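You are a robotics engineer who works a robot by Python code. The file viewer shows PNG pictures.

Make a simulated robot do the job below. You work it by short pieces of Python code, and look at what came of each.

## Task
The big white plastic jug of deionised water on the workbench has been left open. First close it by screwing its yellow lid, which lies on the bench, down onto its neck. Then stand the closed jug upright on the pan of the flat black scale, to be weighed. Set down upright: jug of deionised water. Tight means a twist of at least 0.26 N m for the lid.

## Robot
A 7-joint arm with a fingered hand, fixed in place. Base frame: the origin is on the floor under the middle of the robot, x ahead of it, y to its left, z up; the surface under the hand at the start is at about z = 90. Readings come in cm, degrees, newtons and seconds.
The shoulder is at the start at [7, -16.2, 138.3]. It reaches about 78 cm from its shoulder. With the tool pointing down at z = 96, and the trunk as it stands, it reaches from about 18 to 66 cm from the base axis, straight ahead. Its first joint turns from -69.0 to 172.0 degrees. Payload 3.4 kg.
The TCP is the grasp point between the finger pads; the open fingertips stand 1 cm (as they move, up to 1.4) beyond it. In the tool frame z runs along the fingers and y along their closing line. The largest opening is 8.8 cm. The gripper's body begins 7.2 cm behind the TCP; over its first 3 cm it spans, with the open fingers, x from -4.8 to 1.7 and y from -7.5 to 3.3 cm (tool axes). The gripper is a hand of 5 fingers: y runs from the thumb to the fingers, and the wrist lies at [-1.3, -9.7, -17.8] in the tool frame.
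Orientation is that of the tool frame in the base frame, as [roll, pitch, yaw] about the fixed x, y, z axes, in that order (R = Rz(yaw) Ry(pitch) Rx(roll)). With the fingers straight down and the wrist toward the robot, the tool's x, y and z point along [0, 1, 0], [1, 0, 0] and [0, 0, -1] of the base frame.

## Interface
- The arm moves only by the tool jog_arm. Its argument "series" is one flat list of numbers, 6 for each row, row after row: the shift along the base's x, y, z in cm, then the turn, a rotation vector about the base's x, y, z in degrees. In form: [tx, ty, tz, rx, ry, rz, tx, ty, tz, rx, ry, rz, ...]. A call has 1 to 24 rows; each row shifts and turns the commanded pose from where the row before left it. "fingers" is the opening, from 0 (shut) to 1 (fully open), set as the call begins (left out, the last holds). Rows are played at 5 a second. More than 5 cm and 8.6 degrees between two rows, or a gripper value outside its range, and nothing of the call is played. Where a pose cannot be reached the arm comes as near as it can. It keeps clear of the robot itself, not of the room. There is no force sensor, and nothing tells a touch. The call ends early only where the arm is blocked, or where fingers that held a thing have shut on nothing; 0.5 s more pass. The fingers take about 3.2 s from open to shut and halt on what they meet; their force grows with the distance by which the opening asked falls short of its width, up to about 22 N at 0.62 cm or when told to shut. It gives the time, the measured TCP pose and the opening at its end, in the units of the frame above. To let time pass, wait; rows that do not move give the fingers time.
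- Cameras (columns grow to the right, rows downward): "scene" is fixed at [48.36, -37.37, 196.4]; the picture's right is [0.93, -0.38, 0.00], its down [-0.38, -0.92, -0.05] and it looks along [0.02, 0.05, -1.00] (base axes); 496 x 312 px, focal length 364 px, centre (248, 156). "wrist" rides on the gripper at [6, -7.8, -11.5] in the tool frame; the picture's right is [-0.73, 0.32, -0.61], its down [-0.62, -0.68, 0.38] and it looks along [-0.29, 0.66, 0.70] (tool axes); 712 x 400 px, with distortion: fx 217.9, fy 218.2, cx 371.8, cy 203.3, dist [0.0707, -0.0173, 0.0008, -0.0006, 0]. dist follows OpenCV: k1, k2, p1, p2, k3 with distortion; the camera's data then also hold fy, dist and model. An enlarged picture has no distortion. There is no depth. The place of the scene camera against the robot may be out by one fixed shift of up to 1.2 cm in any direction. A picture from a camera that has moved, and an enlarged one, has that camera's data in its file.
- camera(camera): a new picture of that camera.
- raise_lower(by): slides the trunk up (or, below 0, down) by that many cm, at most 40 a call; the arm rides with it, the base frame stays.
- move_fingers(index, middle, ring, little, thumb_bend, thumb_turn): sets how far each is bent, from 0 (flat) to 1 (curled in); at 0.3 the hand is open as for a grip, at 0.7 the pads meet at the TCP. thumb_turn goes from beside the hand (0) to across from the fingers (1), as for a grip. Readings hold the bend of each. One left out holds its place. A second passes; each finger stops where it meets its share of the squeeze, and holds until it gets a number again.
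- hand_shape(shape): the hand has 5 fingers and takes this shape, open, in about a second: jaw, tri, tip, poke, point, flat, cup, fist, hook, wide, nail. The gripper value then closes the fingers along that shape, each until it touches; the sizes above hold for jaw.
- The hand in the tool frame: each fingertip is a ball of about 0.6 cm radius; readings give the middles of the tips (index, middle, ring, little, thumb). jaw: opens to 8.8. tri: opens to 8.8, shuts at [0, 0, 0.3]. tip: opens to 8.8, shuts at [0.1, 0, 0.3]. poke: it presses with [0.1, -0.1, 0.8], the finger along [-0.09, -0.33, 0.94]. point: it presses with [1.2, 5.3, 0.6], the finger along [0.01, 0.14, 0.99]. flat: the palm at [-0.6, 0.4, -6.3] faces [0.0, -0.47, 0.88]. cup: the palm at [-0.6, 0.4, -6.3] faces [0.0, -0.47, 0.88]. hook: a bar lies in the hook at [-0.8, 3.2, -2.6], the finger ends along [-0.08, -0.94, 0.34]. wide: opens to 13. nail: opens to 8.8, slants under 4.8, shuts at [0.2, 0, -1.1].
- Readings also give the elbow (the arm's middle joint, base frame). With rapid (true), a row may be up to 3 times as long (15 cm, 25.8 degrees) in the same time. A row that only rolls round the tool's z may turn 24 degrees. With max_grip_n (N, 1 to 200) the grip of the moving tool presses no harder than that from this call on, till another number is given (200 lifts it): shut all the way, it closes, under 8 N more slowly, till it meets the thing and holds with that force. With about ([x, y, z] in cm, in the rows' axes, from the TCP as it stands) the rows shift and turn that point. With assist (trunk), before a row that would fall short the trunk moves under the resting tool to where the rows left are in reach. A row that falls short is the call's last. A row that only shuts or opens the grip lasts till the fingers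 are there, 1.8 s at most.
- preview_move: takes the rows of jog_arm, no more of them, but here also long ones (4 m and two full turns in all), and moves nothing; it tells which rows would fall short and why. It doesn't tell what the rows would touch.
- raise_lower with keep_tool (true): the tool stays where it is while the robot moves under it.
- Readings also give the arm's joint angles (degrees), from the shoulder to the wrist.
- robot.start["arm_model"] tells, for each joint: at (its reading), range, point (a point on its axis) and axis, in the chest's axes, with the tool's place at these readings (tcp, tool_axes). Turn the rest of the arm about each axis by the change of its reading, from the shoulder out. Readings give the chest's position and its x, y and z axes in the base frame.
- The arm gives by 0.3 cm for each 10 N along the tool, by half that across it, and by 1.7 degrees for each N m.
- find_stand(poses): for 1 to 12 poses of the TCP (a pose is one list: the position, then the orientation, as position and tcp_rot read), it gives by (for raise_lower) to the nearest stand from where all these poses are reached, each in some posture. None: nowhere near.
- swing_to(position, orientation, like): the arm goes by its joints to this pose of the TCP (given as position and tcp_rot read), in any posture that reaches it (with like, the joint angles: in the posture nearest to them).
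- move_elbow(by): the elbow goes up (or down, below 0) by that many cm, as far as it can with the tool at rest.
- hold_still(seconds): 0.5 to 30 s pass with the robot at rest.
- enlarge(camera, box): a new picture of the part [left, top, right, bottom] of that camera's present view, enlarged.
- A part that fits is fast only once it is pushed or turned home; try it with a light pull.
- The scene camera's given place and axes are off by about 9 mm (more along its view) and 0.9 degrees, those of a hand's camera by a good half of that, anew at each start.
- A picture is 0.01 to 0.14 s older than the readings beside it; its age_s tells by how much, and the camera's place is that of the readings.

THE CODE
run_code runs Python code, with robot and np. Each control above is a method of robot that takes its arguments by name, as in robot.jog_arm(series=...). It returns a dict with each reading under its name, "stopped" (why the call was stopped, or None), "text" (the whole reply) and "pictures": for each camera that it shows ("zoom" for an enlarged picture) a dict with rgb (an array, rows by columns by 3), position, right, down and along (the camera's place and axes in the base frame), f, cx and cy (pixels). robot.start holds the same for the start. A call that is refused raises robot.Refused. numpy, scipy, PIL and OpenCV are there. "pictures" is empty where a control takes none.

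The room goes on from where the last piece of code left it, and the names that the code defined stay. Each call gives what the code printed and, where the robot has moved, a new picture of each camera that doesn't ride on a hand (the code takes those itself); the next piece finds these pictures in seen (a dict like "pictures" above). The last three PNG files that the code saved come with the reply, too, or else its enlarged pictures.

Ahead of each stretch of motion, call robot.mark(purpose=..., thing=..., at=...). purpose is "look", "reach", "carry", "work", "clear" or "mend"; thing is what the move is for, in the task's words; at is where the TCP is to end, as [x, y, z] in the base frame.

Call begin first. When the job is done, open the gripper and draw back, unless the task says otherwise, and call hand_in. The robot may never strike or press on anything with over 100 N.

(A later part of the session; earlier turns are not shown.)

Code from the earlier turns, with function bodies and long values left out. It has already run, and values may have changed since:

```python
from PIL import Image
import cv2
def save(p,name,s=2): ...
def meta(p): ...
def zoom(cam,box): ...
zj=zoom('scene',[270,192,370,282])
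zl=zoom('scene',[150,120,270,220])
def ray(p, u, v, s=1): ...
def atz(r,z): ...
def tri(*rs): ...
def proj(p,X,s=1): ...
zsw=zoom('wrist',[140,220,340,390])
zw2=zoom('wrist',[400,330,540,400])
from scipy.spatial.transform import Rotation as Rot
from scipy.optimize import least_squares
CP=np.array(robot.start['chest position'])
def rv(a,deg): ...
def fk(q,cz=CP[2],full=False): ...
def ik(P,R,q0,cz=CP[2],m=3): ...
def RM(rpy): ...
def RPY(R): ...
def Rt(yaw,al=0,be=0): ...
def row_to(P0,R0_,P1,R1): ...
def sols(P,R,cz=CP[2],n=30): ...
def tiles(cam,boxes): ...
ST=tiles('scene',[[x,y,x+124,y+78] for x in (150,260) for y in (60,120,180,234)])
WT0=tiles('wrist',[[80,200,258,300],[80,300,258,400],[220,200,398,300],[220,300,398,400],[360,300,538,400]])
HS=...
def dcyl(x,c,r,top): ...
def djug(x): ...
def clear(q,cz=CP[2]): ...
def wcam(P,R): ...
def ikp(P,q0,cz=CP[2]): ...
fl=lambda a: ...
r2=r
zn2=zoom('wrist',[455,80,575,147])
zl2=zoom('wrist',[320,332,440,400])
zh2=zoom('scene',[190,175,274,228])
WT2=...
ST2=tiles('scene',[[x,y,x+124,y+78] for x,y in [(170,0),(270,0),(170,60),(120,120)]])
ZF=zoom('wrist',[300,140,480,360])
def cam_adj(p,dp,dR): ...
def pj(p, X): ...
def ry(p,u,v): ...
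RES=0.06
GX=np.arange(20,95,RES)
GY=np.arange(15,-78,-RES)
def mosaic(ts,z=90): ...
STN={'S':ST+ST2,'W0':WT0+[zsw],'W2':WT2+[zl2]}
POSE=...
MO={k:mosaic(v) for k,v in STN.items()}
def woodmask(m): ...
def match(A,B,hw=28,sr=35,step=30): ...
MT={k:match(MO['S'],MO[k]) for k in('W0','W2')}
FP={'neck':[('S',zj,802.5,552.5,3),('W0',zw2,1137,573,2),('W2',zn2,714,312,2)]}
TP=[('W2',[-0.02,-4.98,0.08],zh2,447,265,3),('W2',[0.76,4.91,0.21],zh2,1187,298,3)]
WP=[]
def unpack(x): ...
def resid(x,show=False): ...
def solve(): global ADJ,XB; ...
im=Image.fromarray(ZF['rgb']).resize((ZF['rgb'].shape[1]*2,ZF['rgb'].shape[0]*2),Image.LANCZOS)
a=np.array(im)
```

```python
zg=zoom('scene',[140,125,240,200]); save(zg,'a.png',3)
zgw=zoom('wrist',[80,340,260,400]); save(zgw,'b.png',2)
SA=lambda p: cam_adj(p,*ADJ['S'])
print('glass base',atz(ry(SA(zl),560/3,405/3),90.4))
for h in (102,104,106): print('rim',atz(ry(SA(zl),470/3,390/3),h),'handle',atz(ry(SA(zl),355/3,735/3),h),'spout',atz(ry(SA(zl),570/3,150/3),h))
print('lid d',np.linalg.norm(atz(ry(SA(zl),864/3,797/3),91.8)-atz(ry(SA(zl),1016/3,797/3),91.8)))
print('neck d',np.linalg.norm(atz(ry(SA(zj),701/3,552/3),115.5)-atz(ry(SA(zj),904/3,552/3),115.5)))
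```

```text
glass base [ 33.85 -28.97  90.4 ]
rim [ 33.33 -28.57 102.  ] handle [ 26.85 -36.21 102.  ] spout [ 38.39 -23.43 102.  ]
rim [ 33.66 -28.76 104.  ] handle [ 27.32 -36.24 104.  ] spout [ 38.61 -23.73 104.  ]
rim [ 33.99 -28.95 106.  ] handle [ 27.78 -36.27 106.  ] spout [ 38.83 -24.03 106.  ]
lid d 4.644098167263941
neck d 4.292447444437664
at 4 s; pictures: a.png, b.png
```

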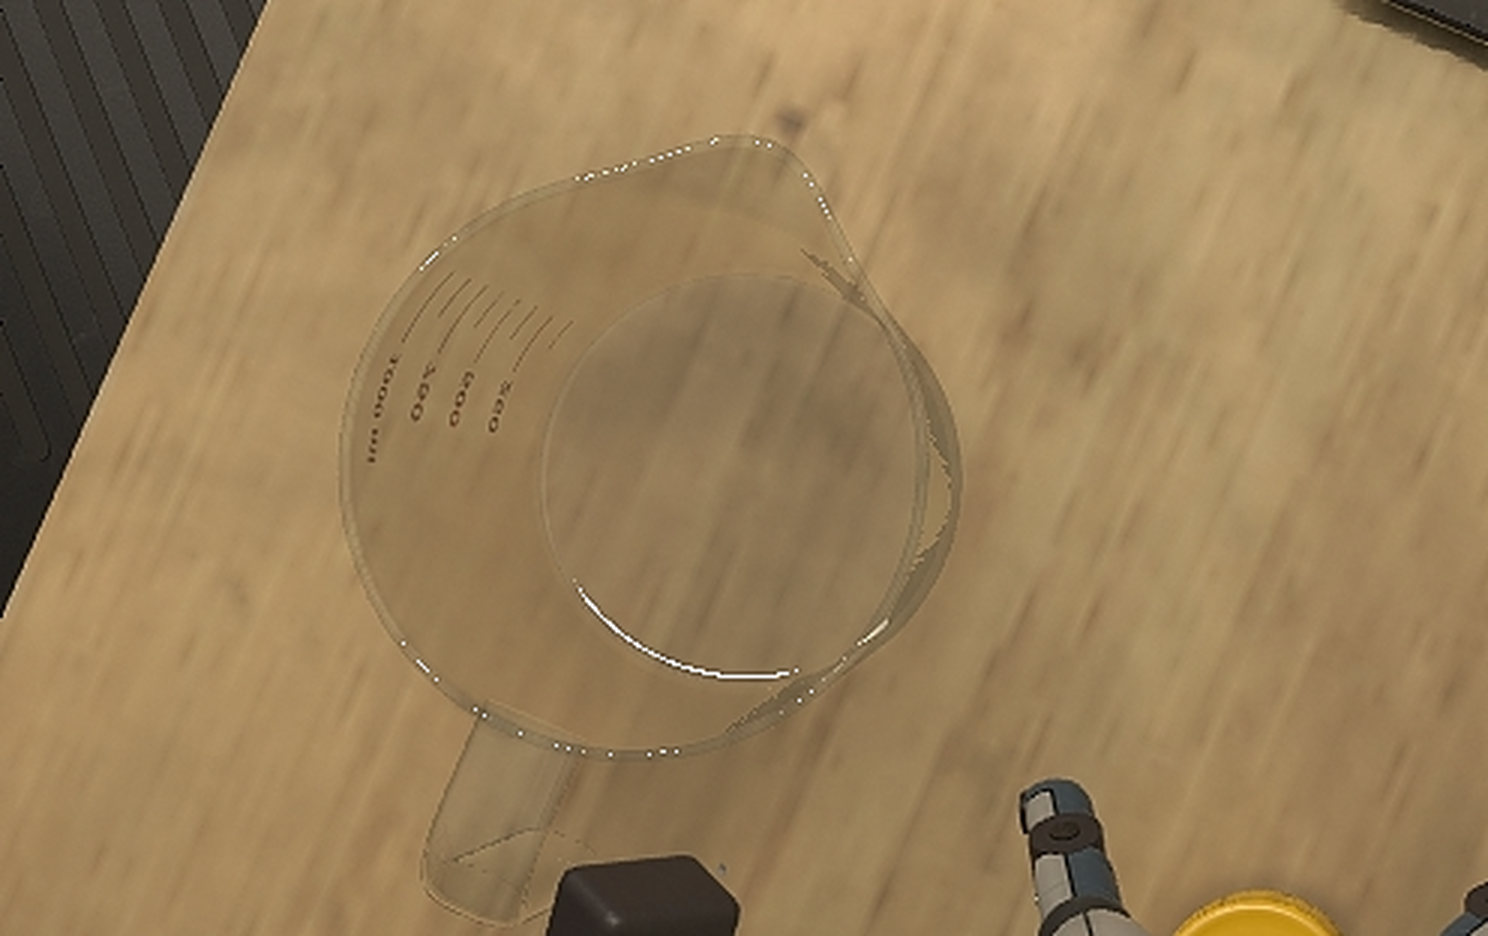

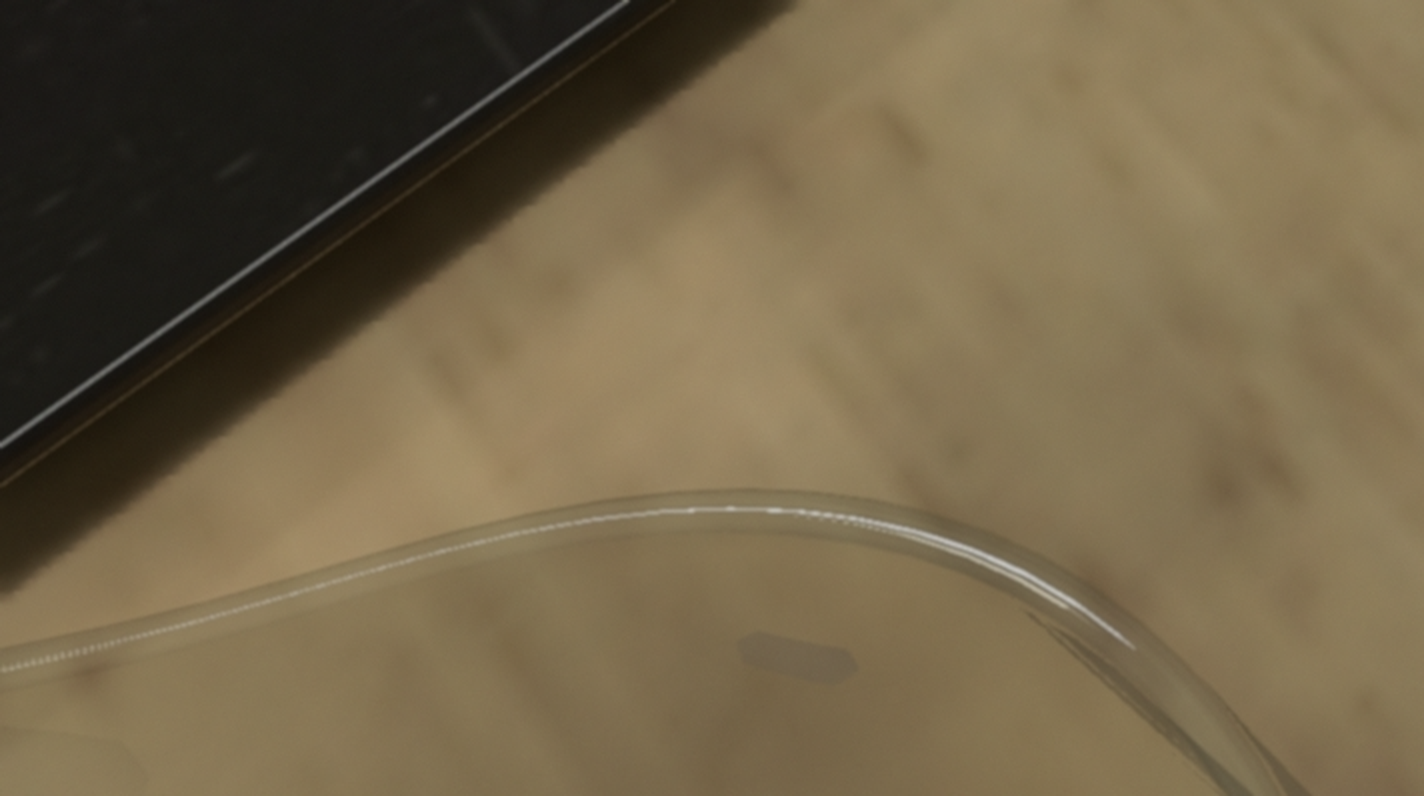

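```python
JC=np.array([58.24,-59.0,0.]); N=np.array([58.24,-59.01,115.51]); LID=np.array([40.34,-44.59,91.96])
def clearPR(P,R):
    sp=[(P+R@np.array(c),r) for c,r in HS]
    g=min(min(dcyl(x,np.array([33.85,-28.95]),6.3,106),dcyl(x,np.array([28.3,-35.2]),2.2,105),dcyl(x,np.array([38,-24.7]),1.5,106))-r for x,r in sp)
    j=min(djug(x)-r for x,r in sp); t=min(x[2]-90-r for x,r in sp)
    return np.array([g,j,t])
def clear(q,cz=CP[2]): return clearPR(*fk(q,cz))
def cur(r): return np.array(r['position']),RM(r['tcp_rot'])
def line(P0,R0_,P1,R1,n,ease=True):
    d=np.array(row_to(P0,R0_,P1,R1)); t=np.linspace(0,1,n+1)
    if ease: t=0.5*t+0.5*(0.5-0.5*np.cos(np.pi*t))
    return [fl(d*w) for w in np.diff(t)]
flat=lambda rows:[float(x) for r_ in rows for x in r_]
RL=Rt(85,30,-2)
Ppre=np.array([LID[0],LID[1]-0.35,97.0])
Pc,Rc=cur(r2)
rows=line(Pc,Rc,Ppre,RL,8)+[[0,0,-2.7,0,0,0]]*2
print(robot.preview_move(series=flat(rows))['text'])
print(np.min([clearPR(Pc+(Ppre-Pc)*t,Rot.from_rotvec(Rot.from_matrix(RL@Rc.T).as_rotvec()*t).as_matrix()@Rc) for t in np.linspace(0,1,11)],0),clearPR(Ppre-[0,0,5.4],RL))
q2=np.array(r2['joint angles'])
qpl,e=ik(Ppre,RL,np.array([70,72,-132,70,-145,-25,-90.]),m=5); print(qpl,e)
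print(np.min([clear(q2+(qpl-q2)*t) for t in np.linspace(0,1,11)],0))
# on to the neck and a stroke
RN=Rt(35,30,-2)
rows2=rows+[[0,0,4,0,0,0]]*2+line(Ppre+[0,0,2.6],RL,np.array([46,-48,119]),Rt(50,30,-2),9)+line(np.array([46,-48,119]),Rt(50,30,-2),N+[0,0,4],RN,6)+[[0,0,-3,0,0,0]]+[[0,0,0,0,0,-20]]*4
rows2=[list(np.sum(rows[:4],0)),list(np.sum(rows[4:8],0)),[0,0,-5.4,0,0,0],[0,0,8,0,0,0],row_to(Ppre+[0,0,2.6],RL,np.array([46,-48,119]),Rt(50,30,-2)),row_to(np.array([46,-48,119]),Rt(50,30,-2),N+[0,0,4],RN),[0,0,-3,0,0,0]]+[[0,0,0,0,0,-10]]*9
print(robot.preview_move(series=flat(rows2))['text'])
```

```text
would fall short: row 5, 6, 7, 8, 9, 10 (row 5: joint 1 at its end (1 is at the shoulder); short by 0.9 cm and 1.0 degrees; another posture of the arm reaches the last pose; with assist the robot looks for a place from which the rows are in reach)
fingertips at the last pose, as now bent (base frame): [[45.3, -44.7, 92.1], [45.2, -45.8, 91.3], [39.2, -48.9, 94.8], [39.0, -49.9, 94.7], [35.3, -44.3, 91.5]]
[5.1  5.91 5.83] [5.23 5.91 0.43]
[  68.3    73.74 -131.7    64.52 -145.31  -35.24  -90.66] 0.00010936177890000711
[5.31 5.11 5.83]
would fall short: row 2, 3, 4, 7, 8, 11, 12, 13, 14, 15, 16 (row 2: joint 1 at its end (1 is at the shoulder); short by 5.7 cm and 9.0 degrees; no clear posture reaches the last pose from here; with assist the robot looks for a place from which the rows are in reach)
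fingertips at the last pose, as now bent (base frame): [[54.5, -62.2, 117.0], [53.8, -61.3, 116.2], [56.5, -55.1, 119.7], [56.0, -54.2, 119.7], [62.4, -56.2, 116.5]]
at 4 s; pictures: scene
```

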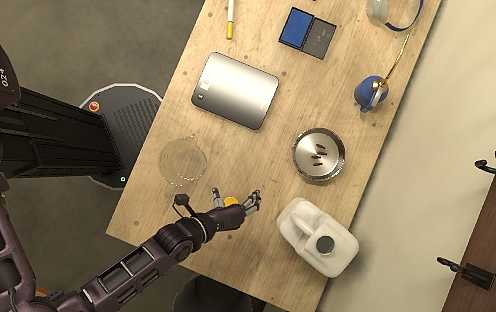

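```python
Ppre=np.array([LID[0],LID[1]-0.35,96.5])
qpl,e=ik(Ppre,RL,np.array([66,72,-130,66,-145,-30,-90.]),m=5)
robot.mark(purpose='reach',thing='yellow lid',at=[40.3,-44.9,91.7])
r=robot.swing_to(position=fl(Ppre),orientation=fl(RPY(RL)),like=fl(qpl)); print(r['text'],RPY(RL))
r3=r
W3=robot.camera(camera='wrist')['pictures']['wrist']; save(W3,'a.png',2)
c=proj(W3,LID-[0,0,1])[0]
zl3=zoom('wrist',[int(c[0]-80),int(c[1]-45),int(c[0]+80),int(c[1]+45)]); save(zl3,'b.png',2)
WT3=tiles('wrist',[[x,y,x+213,y+120] for x,y in [(150,20),(150,130),(150,240),(250,280),(400,280),(30,200)]])
print(robot.preview_move(series=[0,0,-2.5,0,0,0]*2+[0,0,2.5,0,0,0]*3)['text'])
```

```text
t: 5.8
position: [40.43, -44.93, 96.61]
tcp_rot: [177.9, -30.2, 84.8]
gripper_width: 8.64
shape: tri
bend: [0.31, 0.3, 0.95, 0.96, 0.3, 0.97]
fingertips: [[0.76, 4.91, 0.21], [-0.73, 5.01, 0.33], [-2.17, -0.6, -4.69], [-3.06, -0.73, -5.16], [-0.02, -4.98, 0.08]]
joint angles: [65.0, 74.1, -127.1, 64.9, -146.6, -34.1, -90.5]
elbow: [15.85, -45.43, 132.12]
trunk travel left (down, up): [-86.9, 7.1]
chest position: [0.05, -0.31, 138.35]
chest axes: [[1.0, 0.0, -0.0001], [0.0, 1.0, 0.0027], [0.0001, -0.0027, 1.0]] [178. -30.  85.]
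every row is in reach
fingertips at the last pose, as now bent (base frame): [[45.3, -44.7, 99.3], [45.3, -45.9, 98.5], [39.2, -49.0, 102.0], [39.0, -50.0, 102.0], [35.4, -44.4, 98.8]]
at 6 s; pictures: scene, a.png, b.png
```

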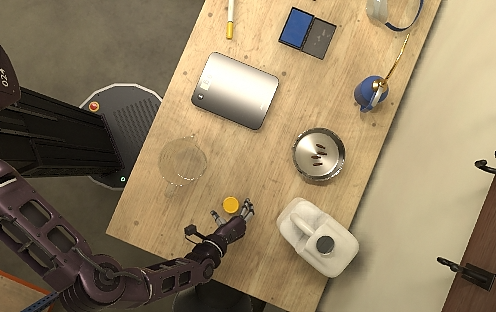

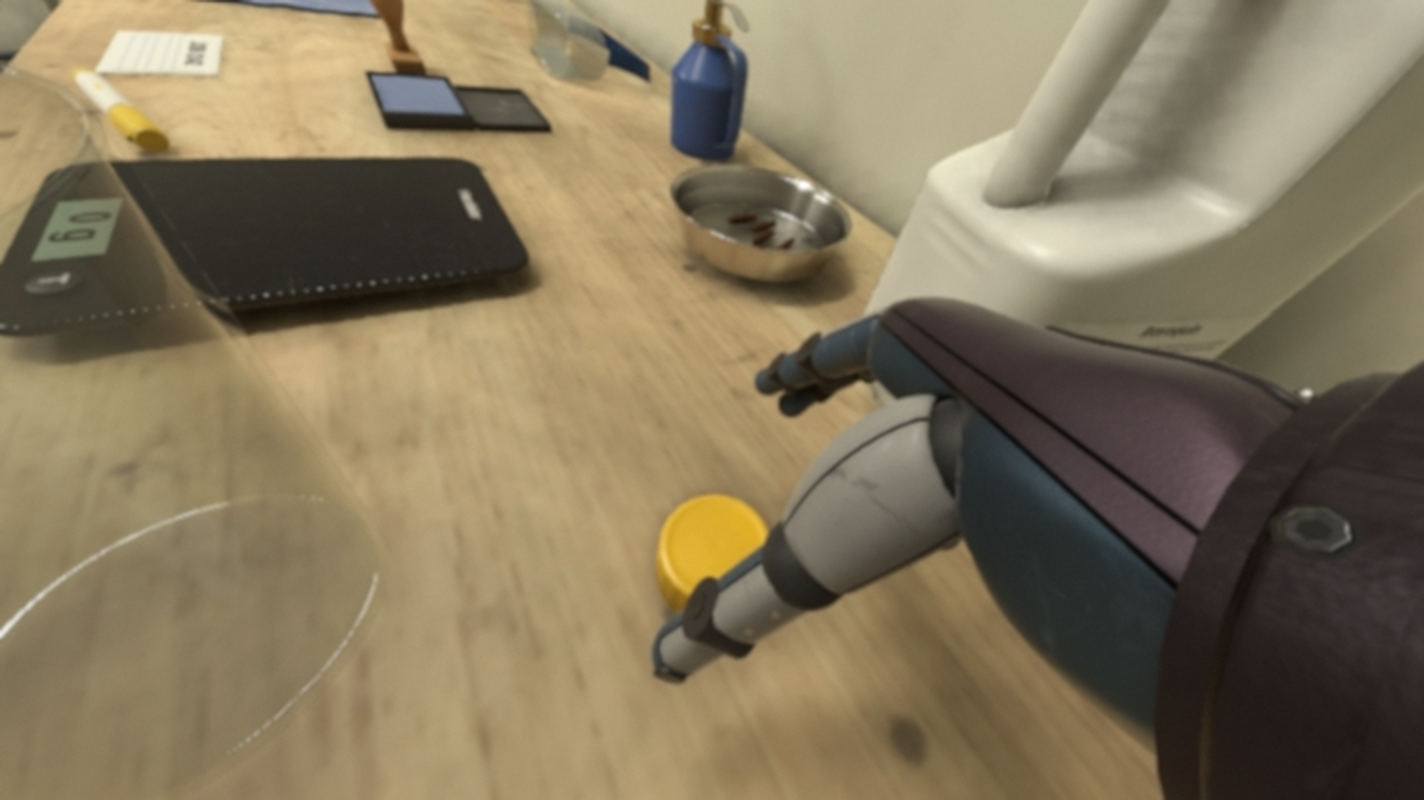

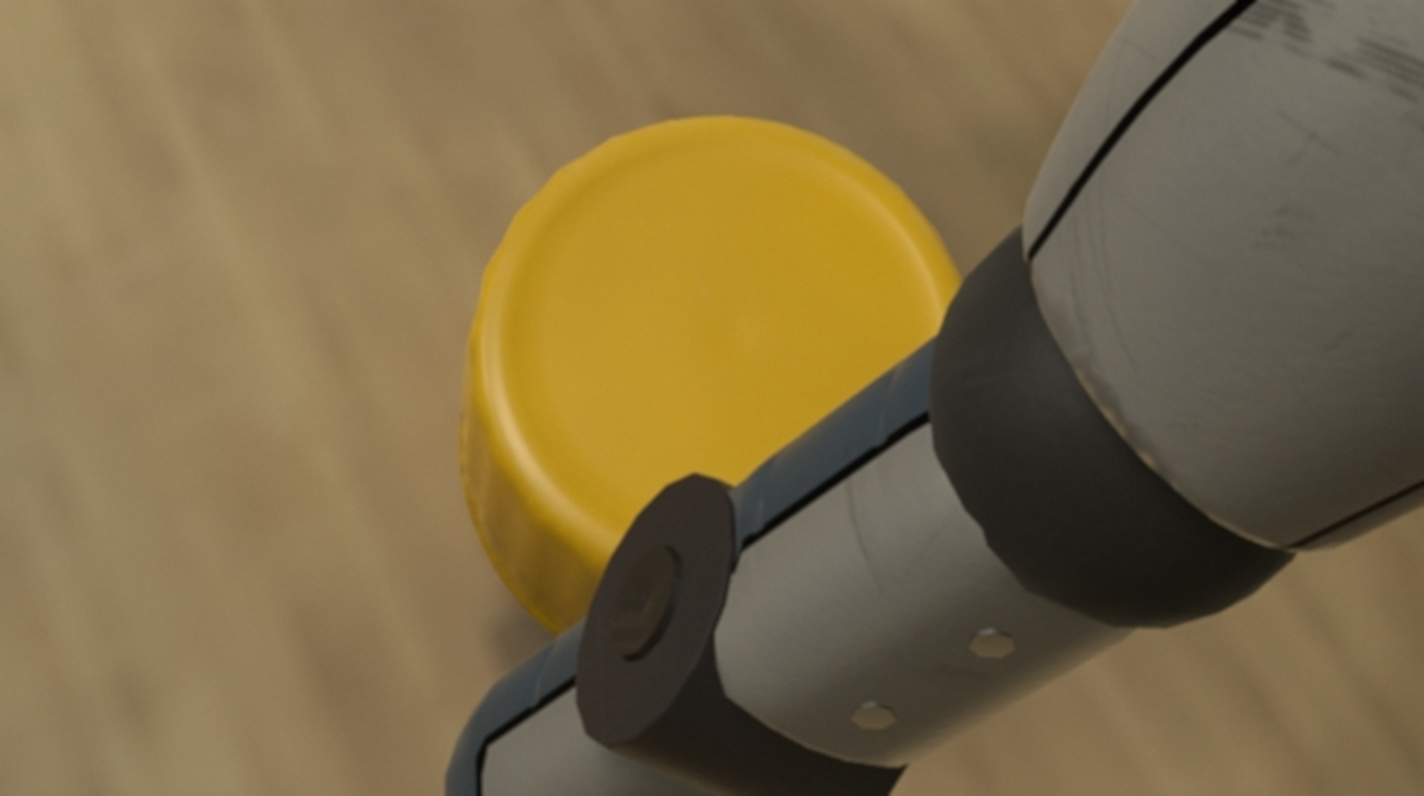

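```python
STN['W3']=WT3+[zl3]; POSE['W3']=cur(r3); MO['W3']=mosaic(STN['W3']); MT['W3']=match(MO['S'],MO['W3']); print(len(MT['W3']))
WP[:]=[('W2',[0.76,4.91,0.21],ZF,690,188,2),('W2',[-0.73,5.01,0.33],ZF,734,230,2)]
solve()
def yellow_pts(p,excl=None):
    hsv=cv2.cvtColor(p['rgb'],cv2.COLOR_RGB2HSV)
    k=((hsv[...,1]>160)&(hsv[...,0]>15)&(hsv[...,0]<32)&(hsv[...,2]>50)).astype(np.uint8)
    k=cv2.morphologyEx(k,cv2.MORPH_CLOSE,np.ones((7,7),np.uint8))
    c=max(cv2.findContours(k,cv2.RETR_EXTERNAL,cv2.CHAIN_APPROX_NONE)[0],key=len)[:,0].astype(float)+.5
    if excl: c=c[[not excl(*x) for x in c]]
    return c[::6]
def circ(c,r,n=np.array([0,0,1.]),k=120):
    n=n/np.linalg.norm(n); a=np.cross(n,[1,0,0]); a/=np.linalg.norm(a); b=np.cross(n,a); t=np.linspace(0,2*np.pi,k,endpoint=False)
    return c+r*(np.outer(np.cos(t),a)+np.outer(np.sin(t),b))
def lidpts(c,rad,h,n=np.array([0,0,1.])):  # c: middle of the top
    return np.vstack([circ(c,rad-0.2,n),circ(c-0.06*n,rad-0.06,n),circ(c-0.2*n,rad,n),circ(c-h*n,rad,n)])
from scipy.spatial import ConvexHull
def hulld(p,X,pts):
    uv,d=pj(p,X); E=ConvexHull(uv).equations
    return (pts@E[:,:2].T+E[:,2]).max(1)*d.mean()/p['f']
def draw(p,curves,name,s=2):
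    a=np.array(Image.fromarray(p['rgb']).resize((p['rgb'].shape[1]*s,p['rgb'].shape[0]*s),Image.LANCZOS))
    for X,col in curves:
        for uv in pj(p,X)[0]: cv2.circle(a,(int(uv[0]*s),int(uv[1]*s)),1,col,-1)
    Image.fromarray(a).save(name)
zl3s=zoom('scene',[195,185,279,238])
obs=[(cam_adj(zl,*ADJ['S']),yellow_pts(zl)),(cam_adj(zl2,*ADJ['W2']),yellow_pts(zl2)),(cam_adj(zl3,*ADJ['W3']),yellow_pts(zl3,lambda u,v:(u*2-540)*0.66+(v*2-600)*0.75>-25))]
s=least_squares(lambda x:np.concatenate([hulld(p,lidpts(x[:3],x[3],x[4]),c) for p,c in obs]),np.r_[LID,2.3,1.9],loss='soft_l1',f_scale=0.02)
print(s.x,np.abs(s.fun).mean()); LID=s.x[:3]; LR,LH=s.x[3:]
draw(obs[2][0],[(lidpts(LID,LR,LH),(255,0,0))],'a.png')
draw(cam_adj(zl3s,*ADJ['S']),[(lidpts(LID,LR,LH),(255,0,0))]+[(circ(POSE['W3'][0]+POSE['W3'][1]@np.array(t),0.6),(0,255,0)) for t in r3['fingertips']],'b.png',3)
```

```text
179
W0 median err 0.014627329741992174
W2 median err 0.02083998072678139
W3 median err 0.019745285190259834
neck [ 58.29 -59.02 115.42] [0.01 0.01 0.01]
tool pt [ 0.06 -0.04 -0.01]
tool pt [-0.03 -0.05  0.  ]
wrist tool pt [ 0.01 -0.02  0.02]
wrist tool pt [ 0.02 -0.01  0.02]
x [ 0.5  -0.16 -0.01 -0.51  0.38  0.01 -0.28  0.    0.29  0.01  0.07 -0.21 89.93]
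sd [0.13 0.15 0.17 0.08 0.08 0.09 0.06 0.07 0.09 0.07 0.05 0.09 0.08]
pose [[-0.02 -0.    0.01  0.01  0.08  0.01]
 [ 0.01 -0.05  0.01 -0.05 -0.05 -0.03]
 [-0.01  0.05 -0.02  0.01 -0.   -0.01]]
[ 40.39 -44.61  92.07   2.33   2.31] 0.015603237304301269
at 6 s; pictures: a.png, b.png
```

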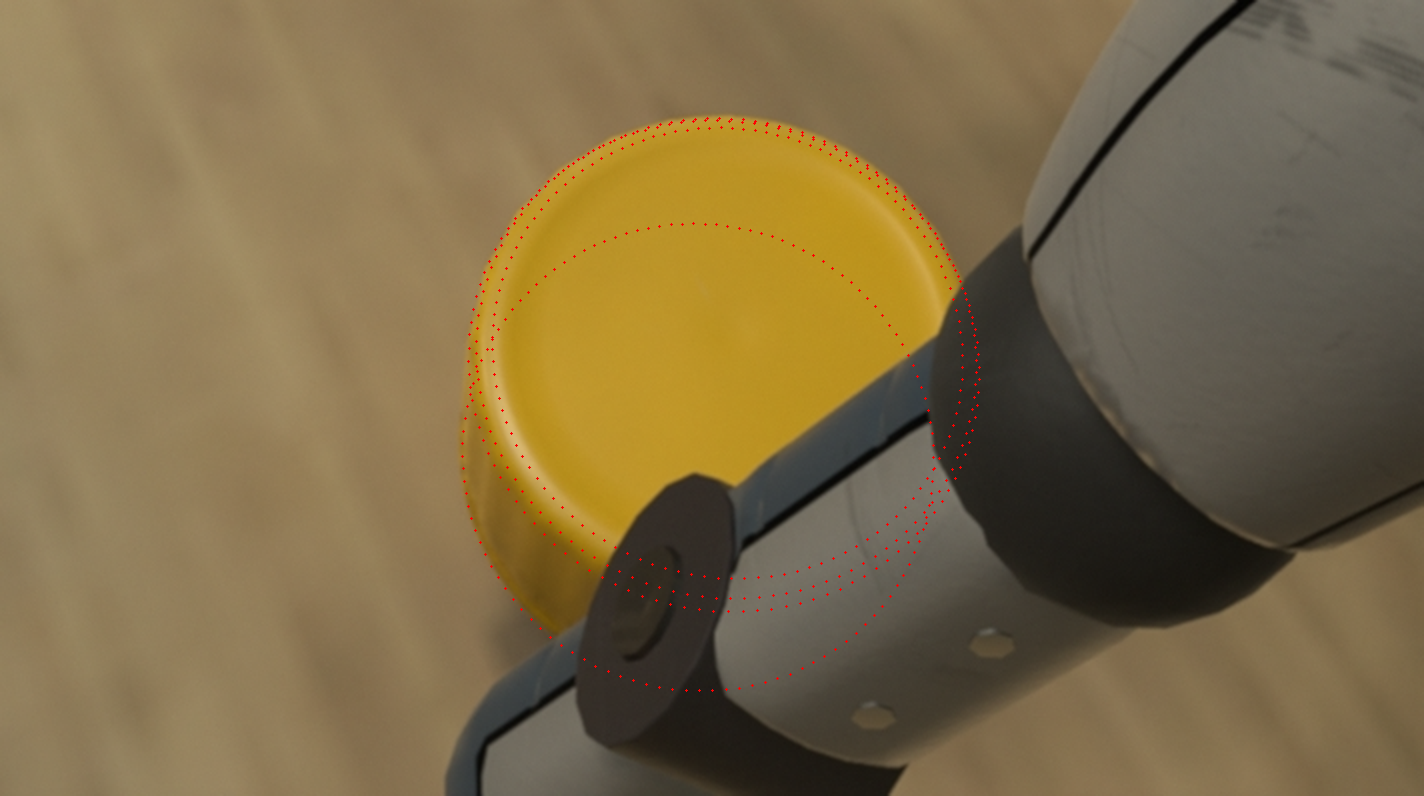

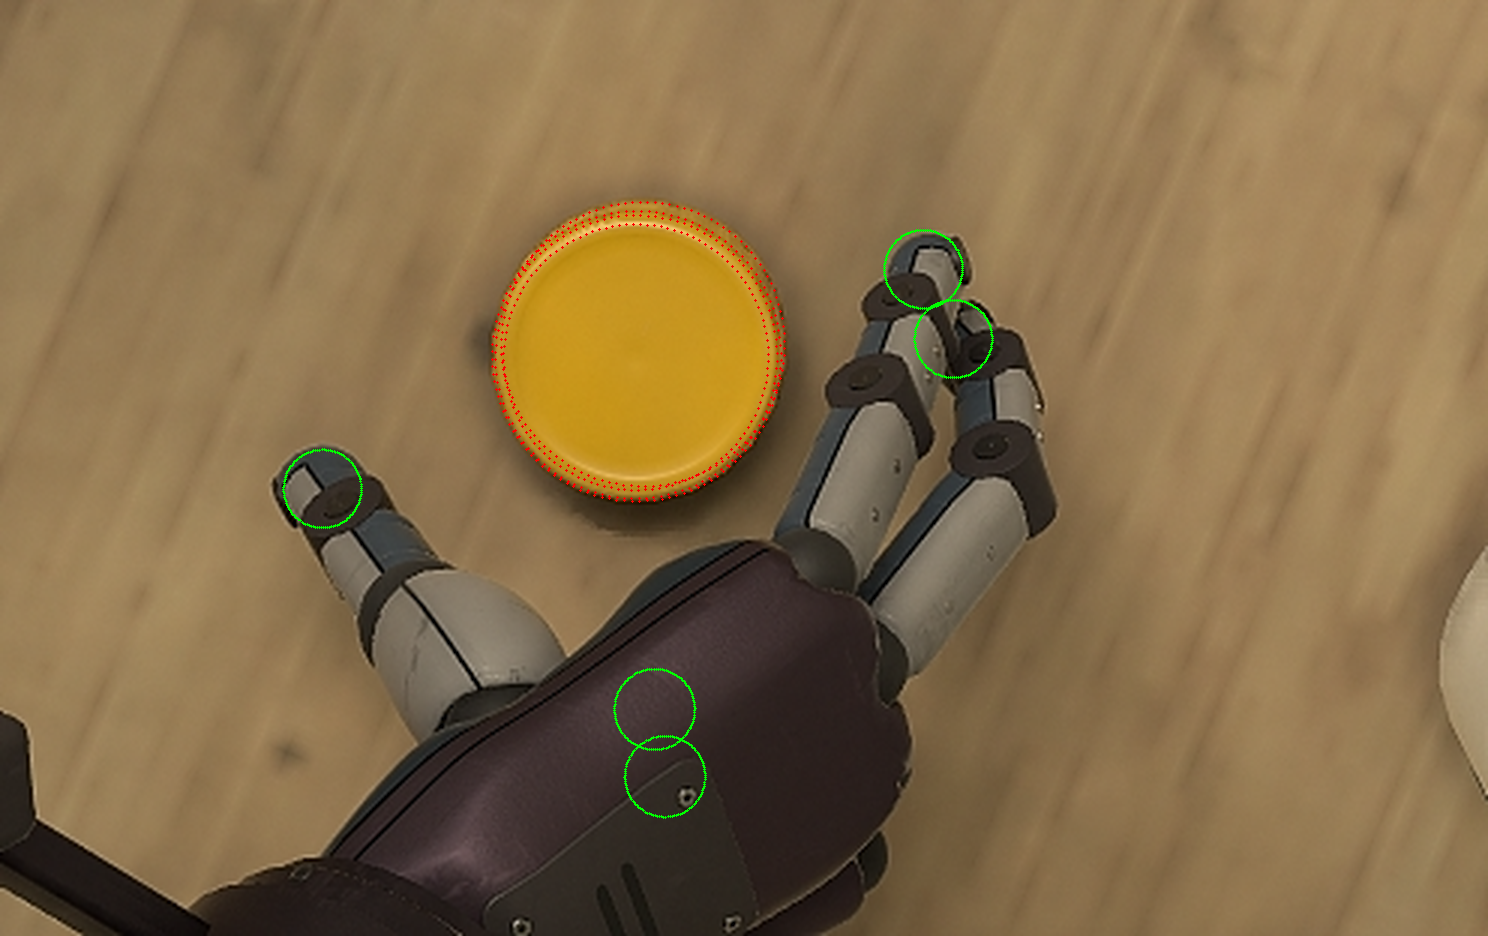

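```python
Pc,Rc=cur(r3)
tgt=np.array([LID[0]-0.05,LID[1]-0.33,91.85])
rows=line(Pc,Rc,tgt,Rc,6)
r=robot.jog_arm(series=flat(rows),fingers=0.68); print(r['text']); r4=r
def tips(r):
    P,R=cur(r); return np.array(r['fingertips'])@R.T+P
print(tips(r))
```

```text
t: 7.4
position: [40.23, -45.15, 91.74]
tcp_rot: [177.9, -30.2, 84.8]
gripper_width: 6.09
shape: tri
bend: [0.43, 0.43, 0.95, 0.96, 0.42, 0.99]
fingertips: [[0.68, 3.56, 0.31], [-0.7, 3.6, 0.32], [-2.06, -0.56, -4.61], [-3.11, -0.69, -5.22], [-0.01, -3.62, 0.31]]
joint angles: [52.0, 65.1, -123.3, 51.0, -137.7, -41.2, -94.6]
elbow: [17.85, -43.05, 127.75]
joints allow a turn about the tool's z of: [130.0, -10.0]
trunk travel left (down, up): [-86.9, 7.1]
chest position: [0.07, -0.31, 138.35]
chest axes: [[1.0, 0.0, -0.0003], [0.0, 1.0, 0.0026], [0.0003, -0.0026, 1.0]]
[[ 43.85 -44.8   91.93]
 [ 43.78 -45.99  91.23]
 [ 39.13 -49.15  94.67]
 [ 38.87 -50.35  94.66]
 [ 36.66 -44.61  91.35]]
at 7 s; pictures: scene
```

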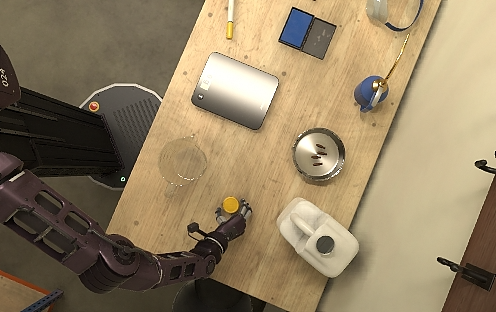

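```python
r=robot.jog_arm(series=[0.08,0.2,-0.25,0,0,0]*2,fingers=0.63); print(tips(r),r['position'],r['tcp_rot'])
T=tips(r); mid=((T[0]+T[1])/2+T[4])/2; print(mid)
if np.linalg.norm(mid[:2]-LID[:2])<0.2 and 90.55<T[1][2]<90.9:
    r=robot.jog_arm(series=[0]*6,fingers=0); print(r['text']); print(tips(r))
r5=r
def WA(p,r):
    P,R=cur(r); return cam_adj(p,R@XB[6:9],Rot.from_rotvec(np.radians(R@XB[9:12])).as_matrix())
zl5=zoom('wrist',[280,190,460,291]); save(zl5,'a.png',2)
zl5s=zoom('scene',[195,185,279,238]); save(zl5s,'b.png',3)
```

```text
[[ 43.87 -44.03  91.21]
 [ 43.5  -45.25  90.67]
 [ 39.29 -48.5   94.07]
 [ 39.02 -49.7   94.06]
 [ 37.   -43.99  90.71]] [40.39, -44.5, 91.14] [177.8, -30.2, 84.8]
[ 40.34 -44.32  90.83]
at 8 s; pictures: scene, a.png, b.png
```

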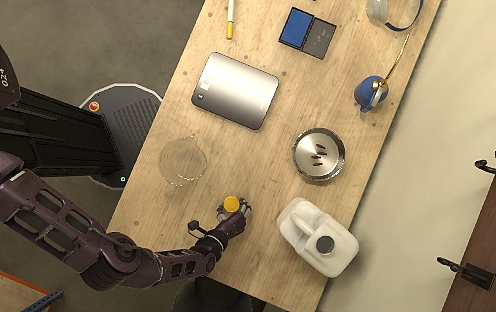

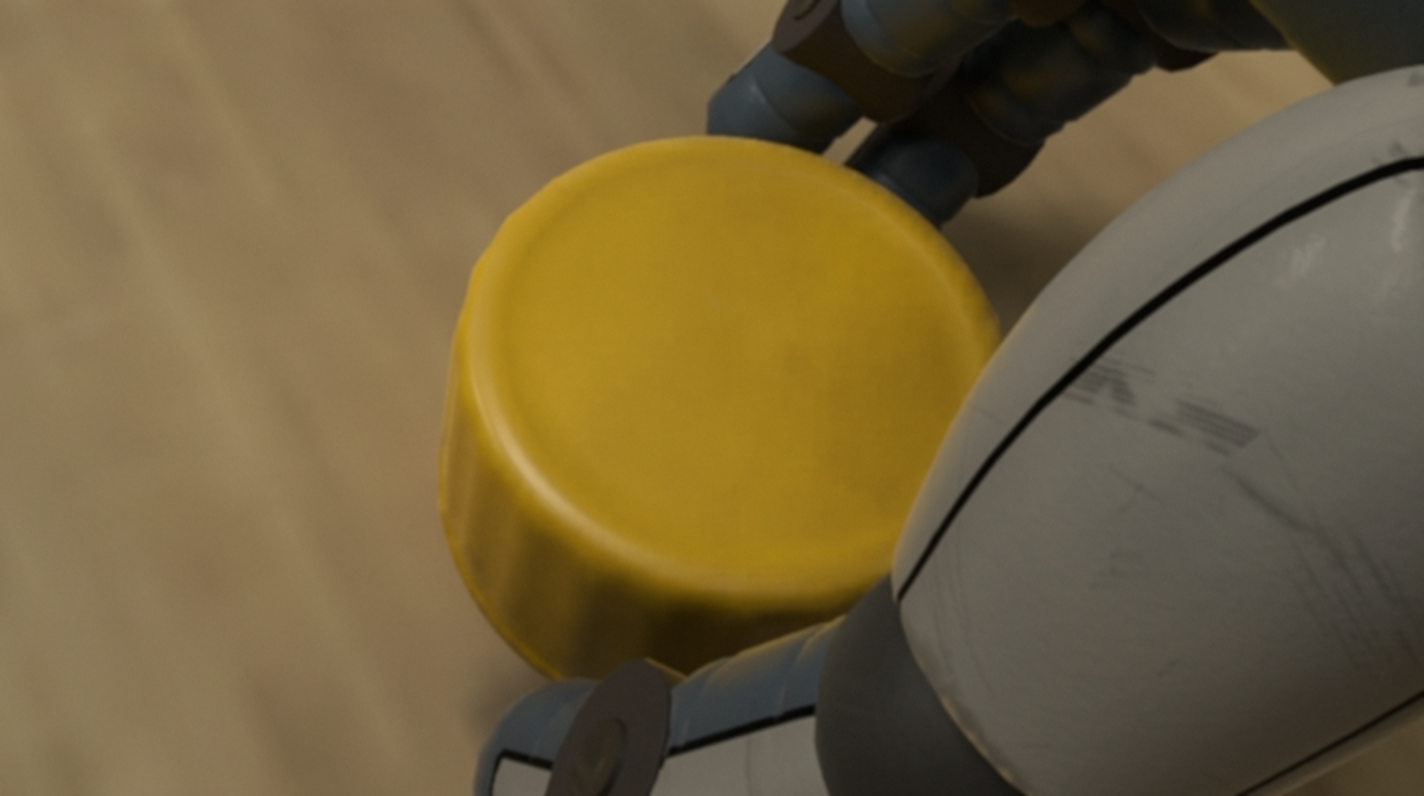

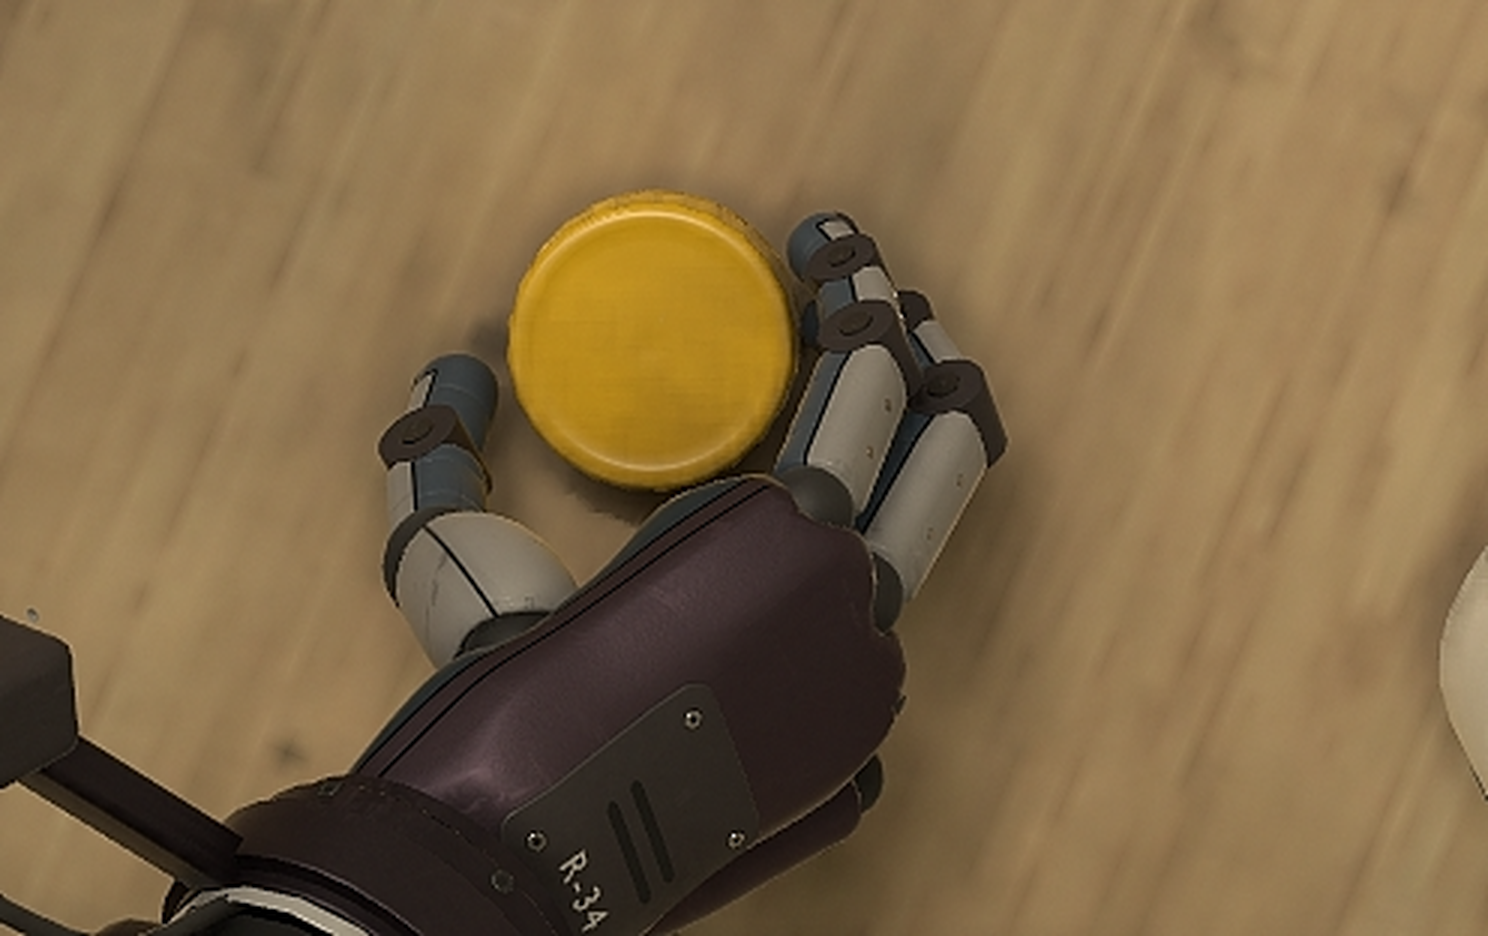

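```python
print(r5['text'])
def fitlid(obs,c0,tilt=True):
    def f(x):
        n=np.array([x[3],x[4],1.]); n/=np.linalg.norm(n)
        return np.concatenate([hulld(p,lidpts(x[:3],LR,LH,n),c) for p,c in obs]+[x[3:5]*(0.01 if tilt else 100)])
    s=least_squares(f,np.r_[c0,0,0],loss='soft_l1',f_scale=0.03)
    s=least_squares(f,s.x,loss='cauchy',f_scale=0.015)
    n=np.array([s.x[3],s.x[4],1.]); n/=np.linalg.norm(n)
    return s.x[:3],n,np.median(np.abs(s.fun))
o5=[(WA(zl5,r5),yellow_pts(zl5,lambda u,v:(u*2>870 and v*2>310) or (v*2>590 and u*2>540))),(SA(zl5s),yellow_pts(zl5s))]
c,n,e=fitlid(o5,LID); print(c,np.degrees(n[:2]),e)
print(fitlid(o5[:1],LID))
draw(o5[0][0],[(lidpts(c,LR,LH,n),(255,0,0)),(lidpts(LID,LR,LH),(0,0,255))]+[(circ(t,0.6,o5[0][0]['along']),(0,255,0)) for t in tips(r5)],'a.png')
draw(o5[1][0],[(lidpts(c,LR,LH,n),(255,0,0)),(lidpts(LID,LR,LH),(0,0,255))]+[(circ(t,0.6),(0,255,0)) for t in tips(r5)],'b.png',3)
```

```text
t: 8.3
position: [40.39, -44.5, 91.14]
tcp_rot: [177.8, -30.2, 84.8]
gripper_width: 5.65
shape: tri
bend: [0.45, 0.46, 0.95, 0.96, 0.44, 1.0]
fingertips: [[0.71, 3.41, 0.46], [-0.64, 3.16, 0.29], [-2.06, -0.56, -4.61], [-3.11, -0.69, -5.22], [-0.04, -3.44, 0.34]]
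joint angles: [51.3, 64.3, -122.7, 50.8, -137.1, -40.7, -95.2]
elbow: [18.1, -43.28, 127.4]
joints allow a turn about the tool's z of: [130.0, -10.0]
trunk travel left (down, up): [-86.9, 7.1]
chest position: [0.01, -0.28, 138.36]
chest axes: [[1.0, -0.0001, 0.0002], [0.0001, 1.0, 0.0024], [-0.0002, -0.0024, 1.0]]
[ 40.66 -44.53  91.91] [ 0.86 -0.46] 0.014587099318395847
(array([ 40.52, -44.54,  91.94]), array([-0.05, -0.02,  1.  ]), np.float64(0.013095567627243846))
at 8 s; pictures: a.png, b.png
```

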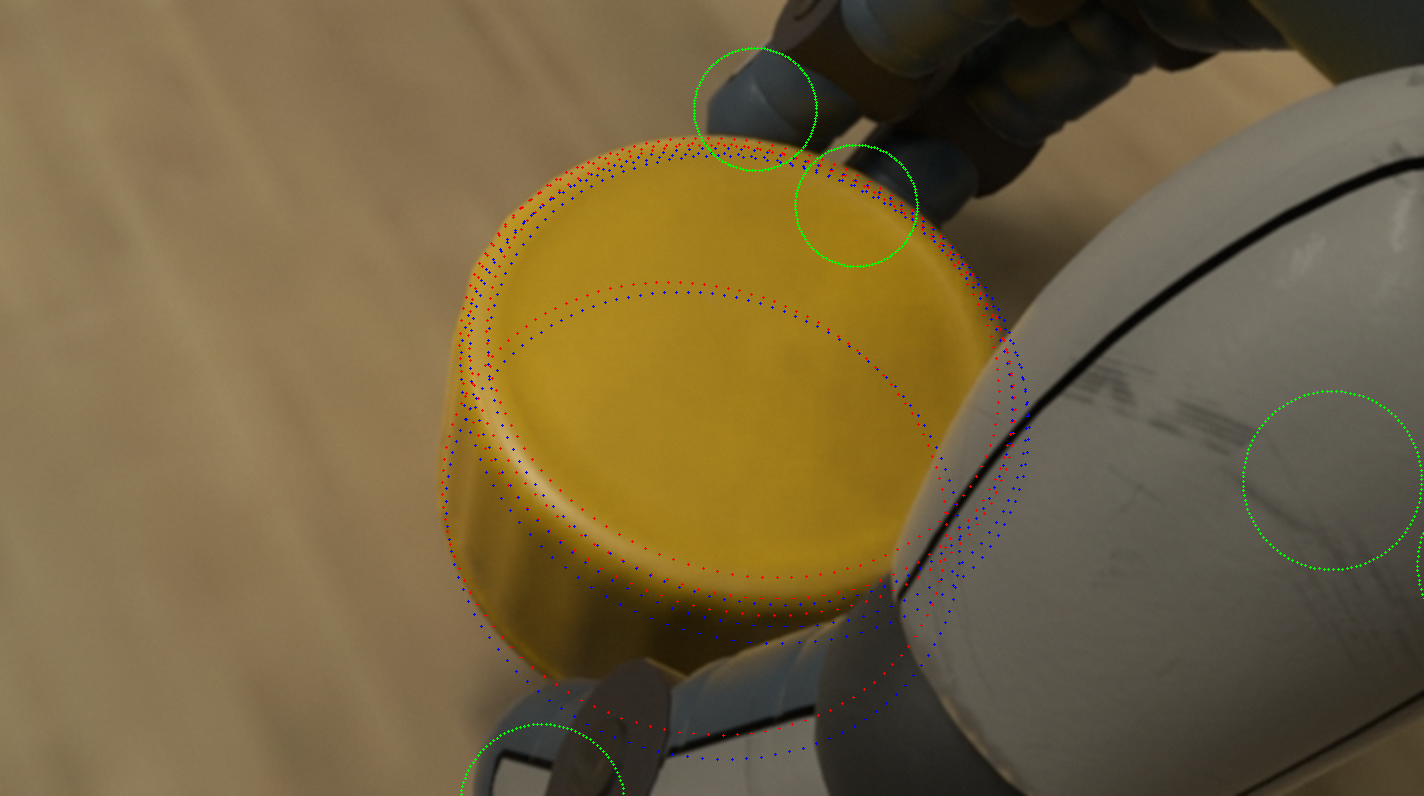

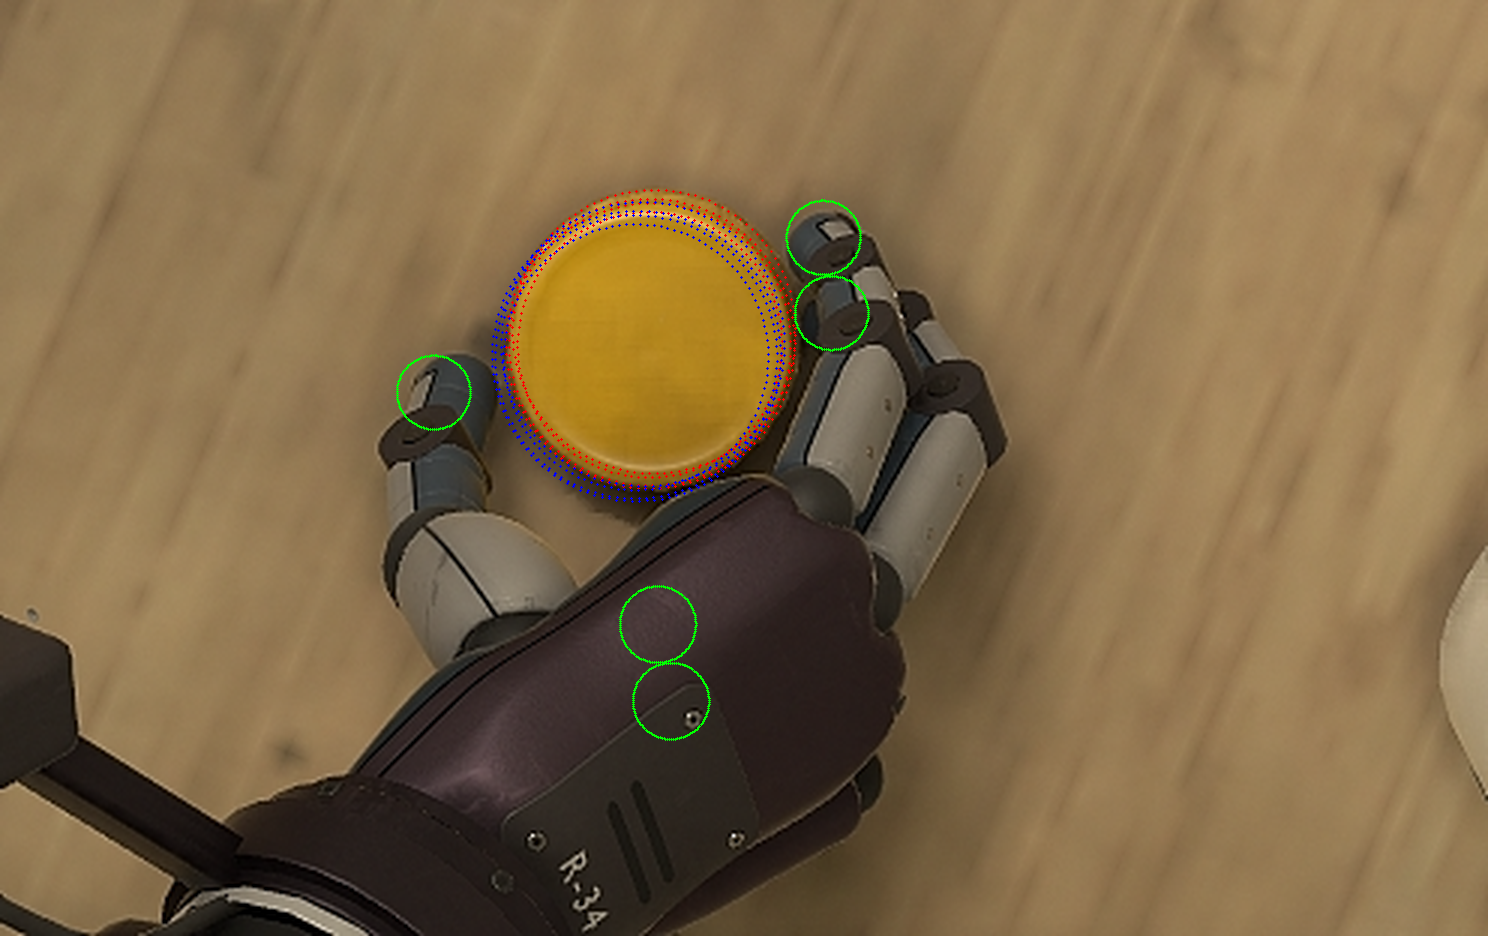

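```python
r=robot.jog_arm(series=[0]*6,fingers=0,max_grip_n=12); print(r['text']); print(tips(r)); r6=r
zl6=zoom('wrist',[280,190,460,291]); zl6s=zoom('scene',[195,185,279,238])
o6=[(WA(zl6,r6),yellow_pts(zl6,lambda u,v:(u*2>830 and v*2>270) or (v*2>530 and u*2>520))),(SA(zl6s),yellow_pts(zl6s))]
c,n,e=fitlid(o6,c); print(c,np.degrees(n[:2]),e)
draw(o6[0][0],[(lidpts(c,LR,LH,n),(255,0,0))]+[(circ(t,0.6,o6[0][0]['along']),(0,255,0)) for t in tips(r6)],'a.png')
draw(o6[1][0],[(lidpts(c,LR,LH,n),(255,0,0))]+[(circ(t,0.6),(0,255,0)) for t in tips(r6)],'b.png',3)
```

```text
t: 9.9
position: [40.5, -44.6, 91.19]
tcp_rot: [177.8, -30.2, 84.9]
gripper_width: 4.01
shape: tri
bend: [0.52, 0.52, 0.98, 0.99, 0.52, 1.0]
fingertips: [[0.74, 2.48, 0.31], [-0.67, 2.66, 0.32], [-2.06, -0.62, -5.0], [-2.98, -0.7, -5.47], [0.03, -2.77, 0.14]]
joint angles: [51.3, 64.3, -122.7, 50.8, -137.1, -40.7, -95.2]
elbow: [18.1, -43.28, 127.4]
joints allow a turn about the tool's z of: [130.0, -10.0]
trunk travel left (down, up): [-86.9, 7.1]
chest position: [0.06, -0.29, 138.35]
chest axes: [[1.0, 0.0, -0.0002], [0.0, 1.0, 0.0025], [0.0002, -0.0025, 1.0]]
[[ 43.05 -44.08  91.38]
 [ 43.12 -45.31  90.66]
 [ 39.31 -48.79  94.45]
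 [ 39.12 -49.81  94.39]
 [ 37.76 -44.21  90.99]]
[ 40.43 -44.65  92.06] [-2.   -0.82] 0.017839239719290433
at 10 s; pictures: scene, a.png, b.png
```

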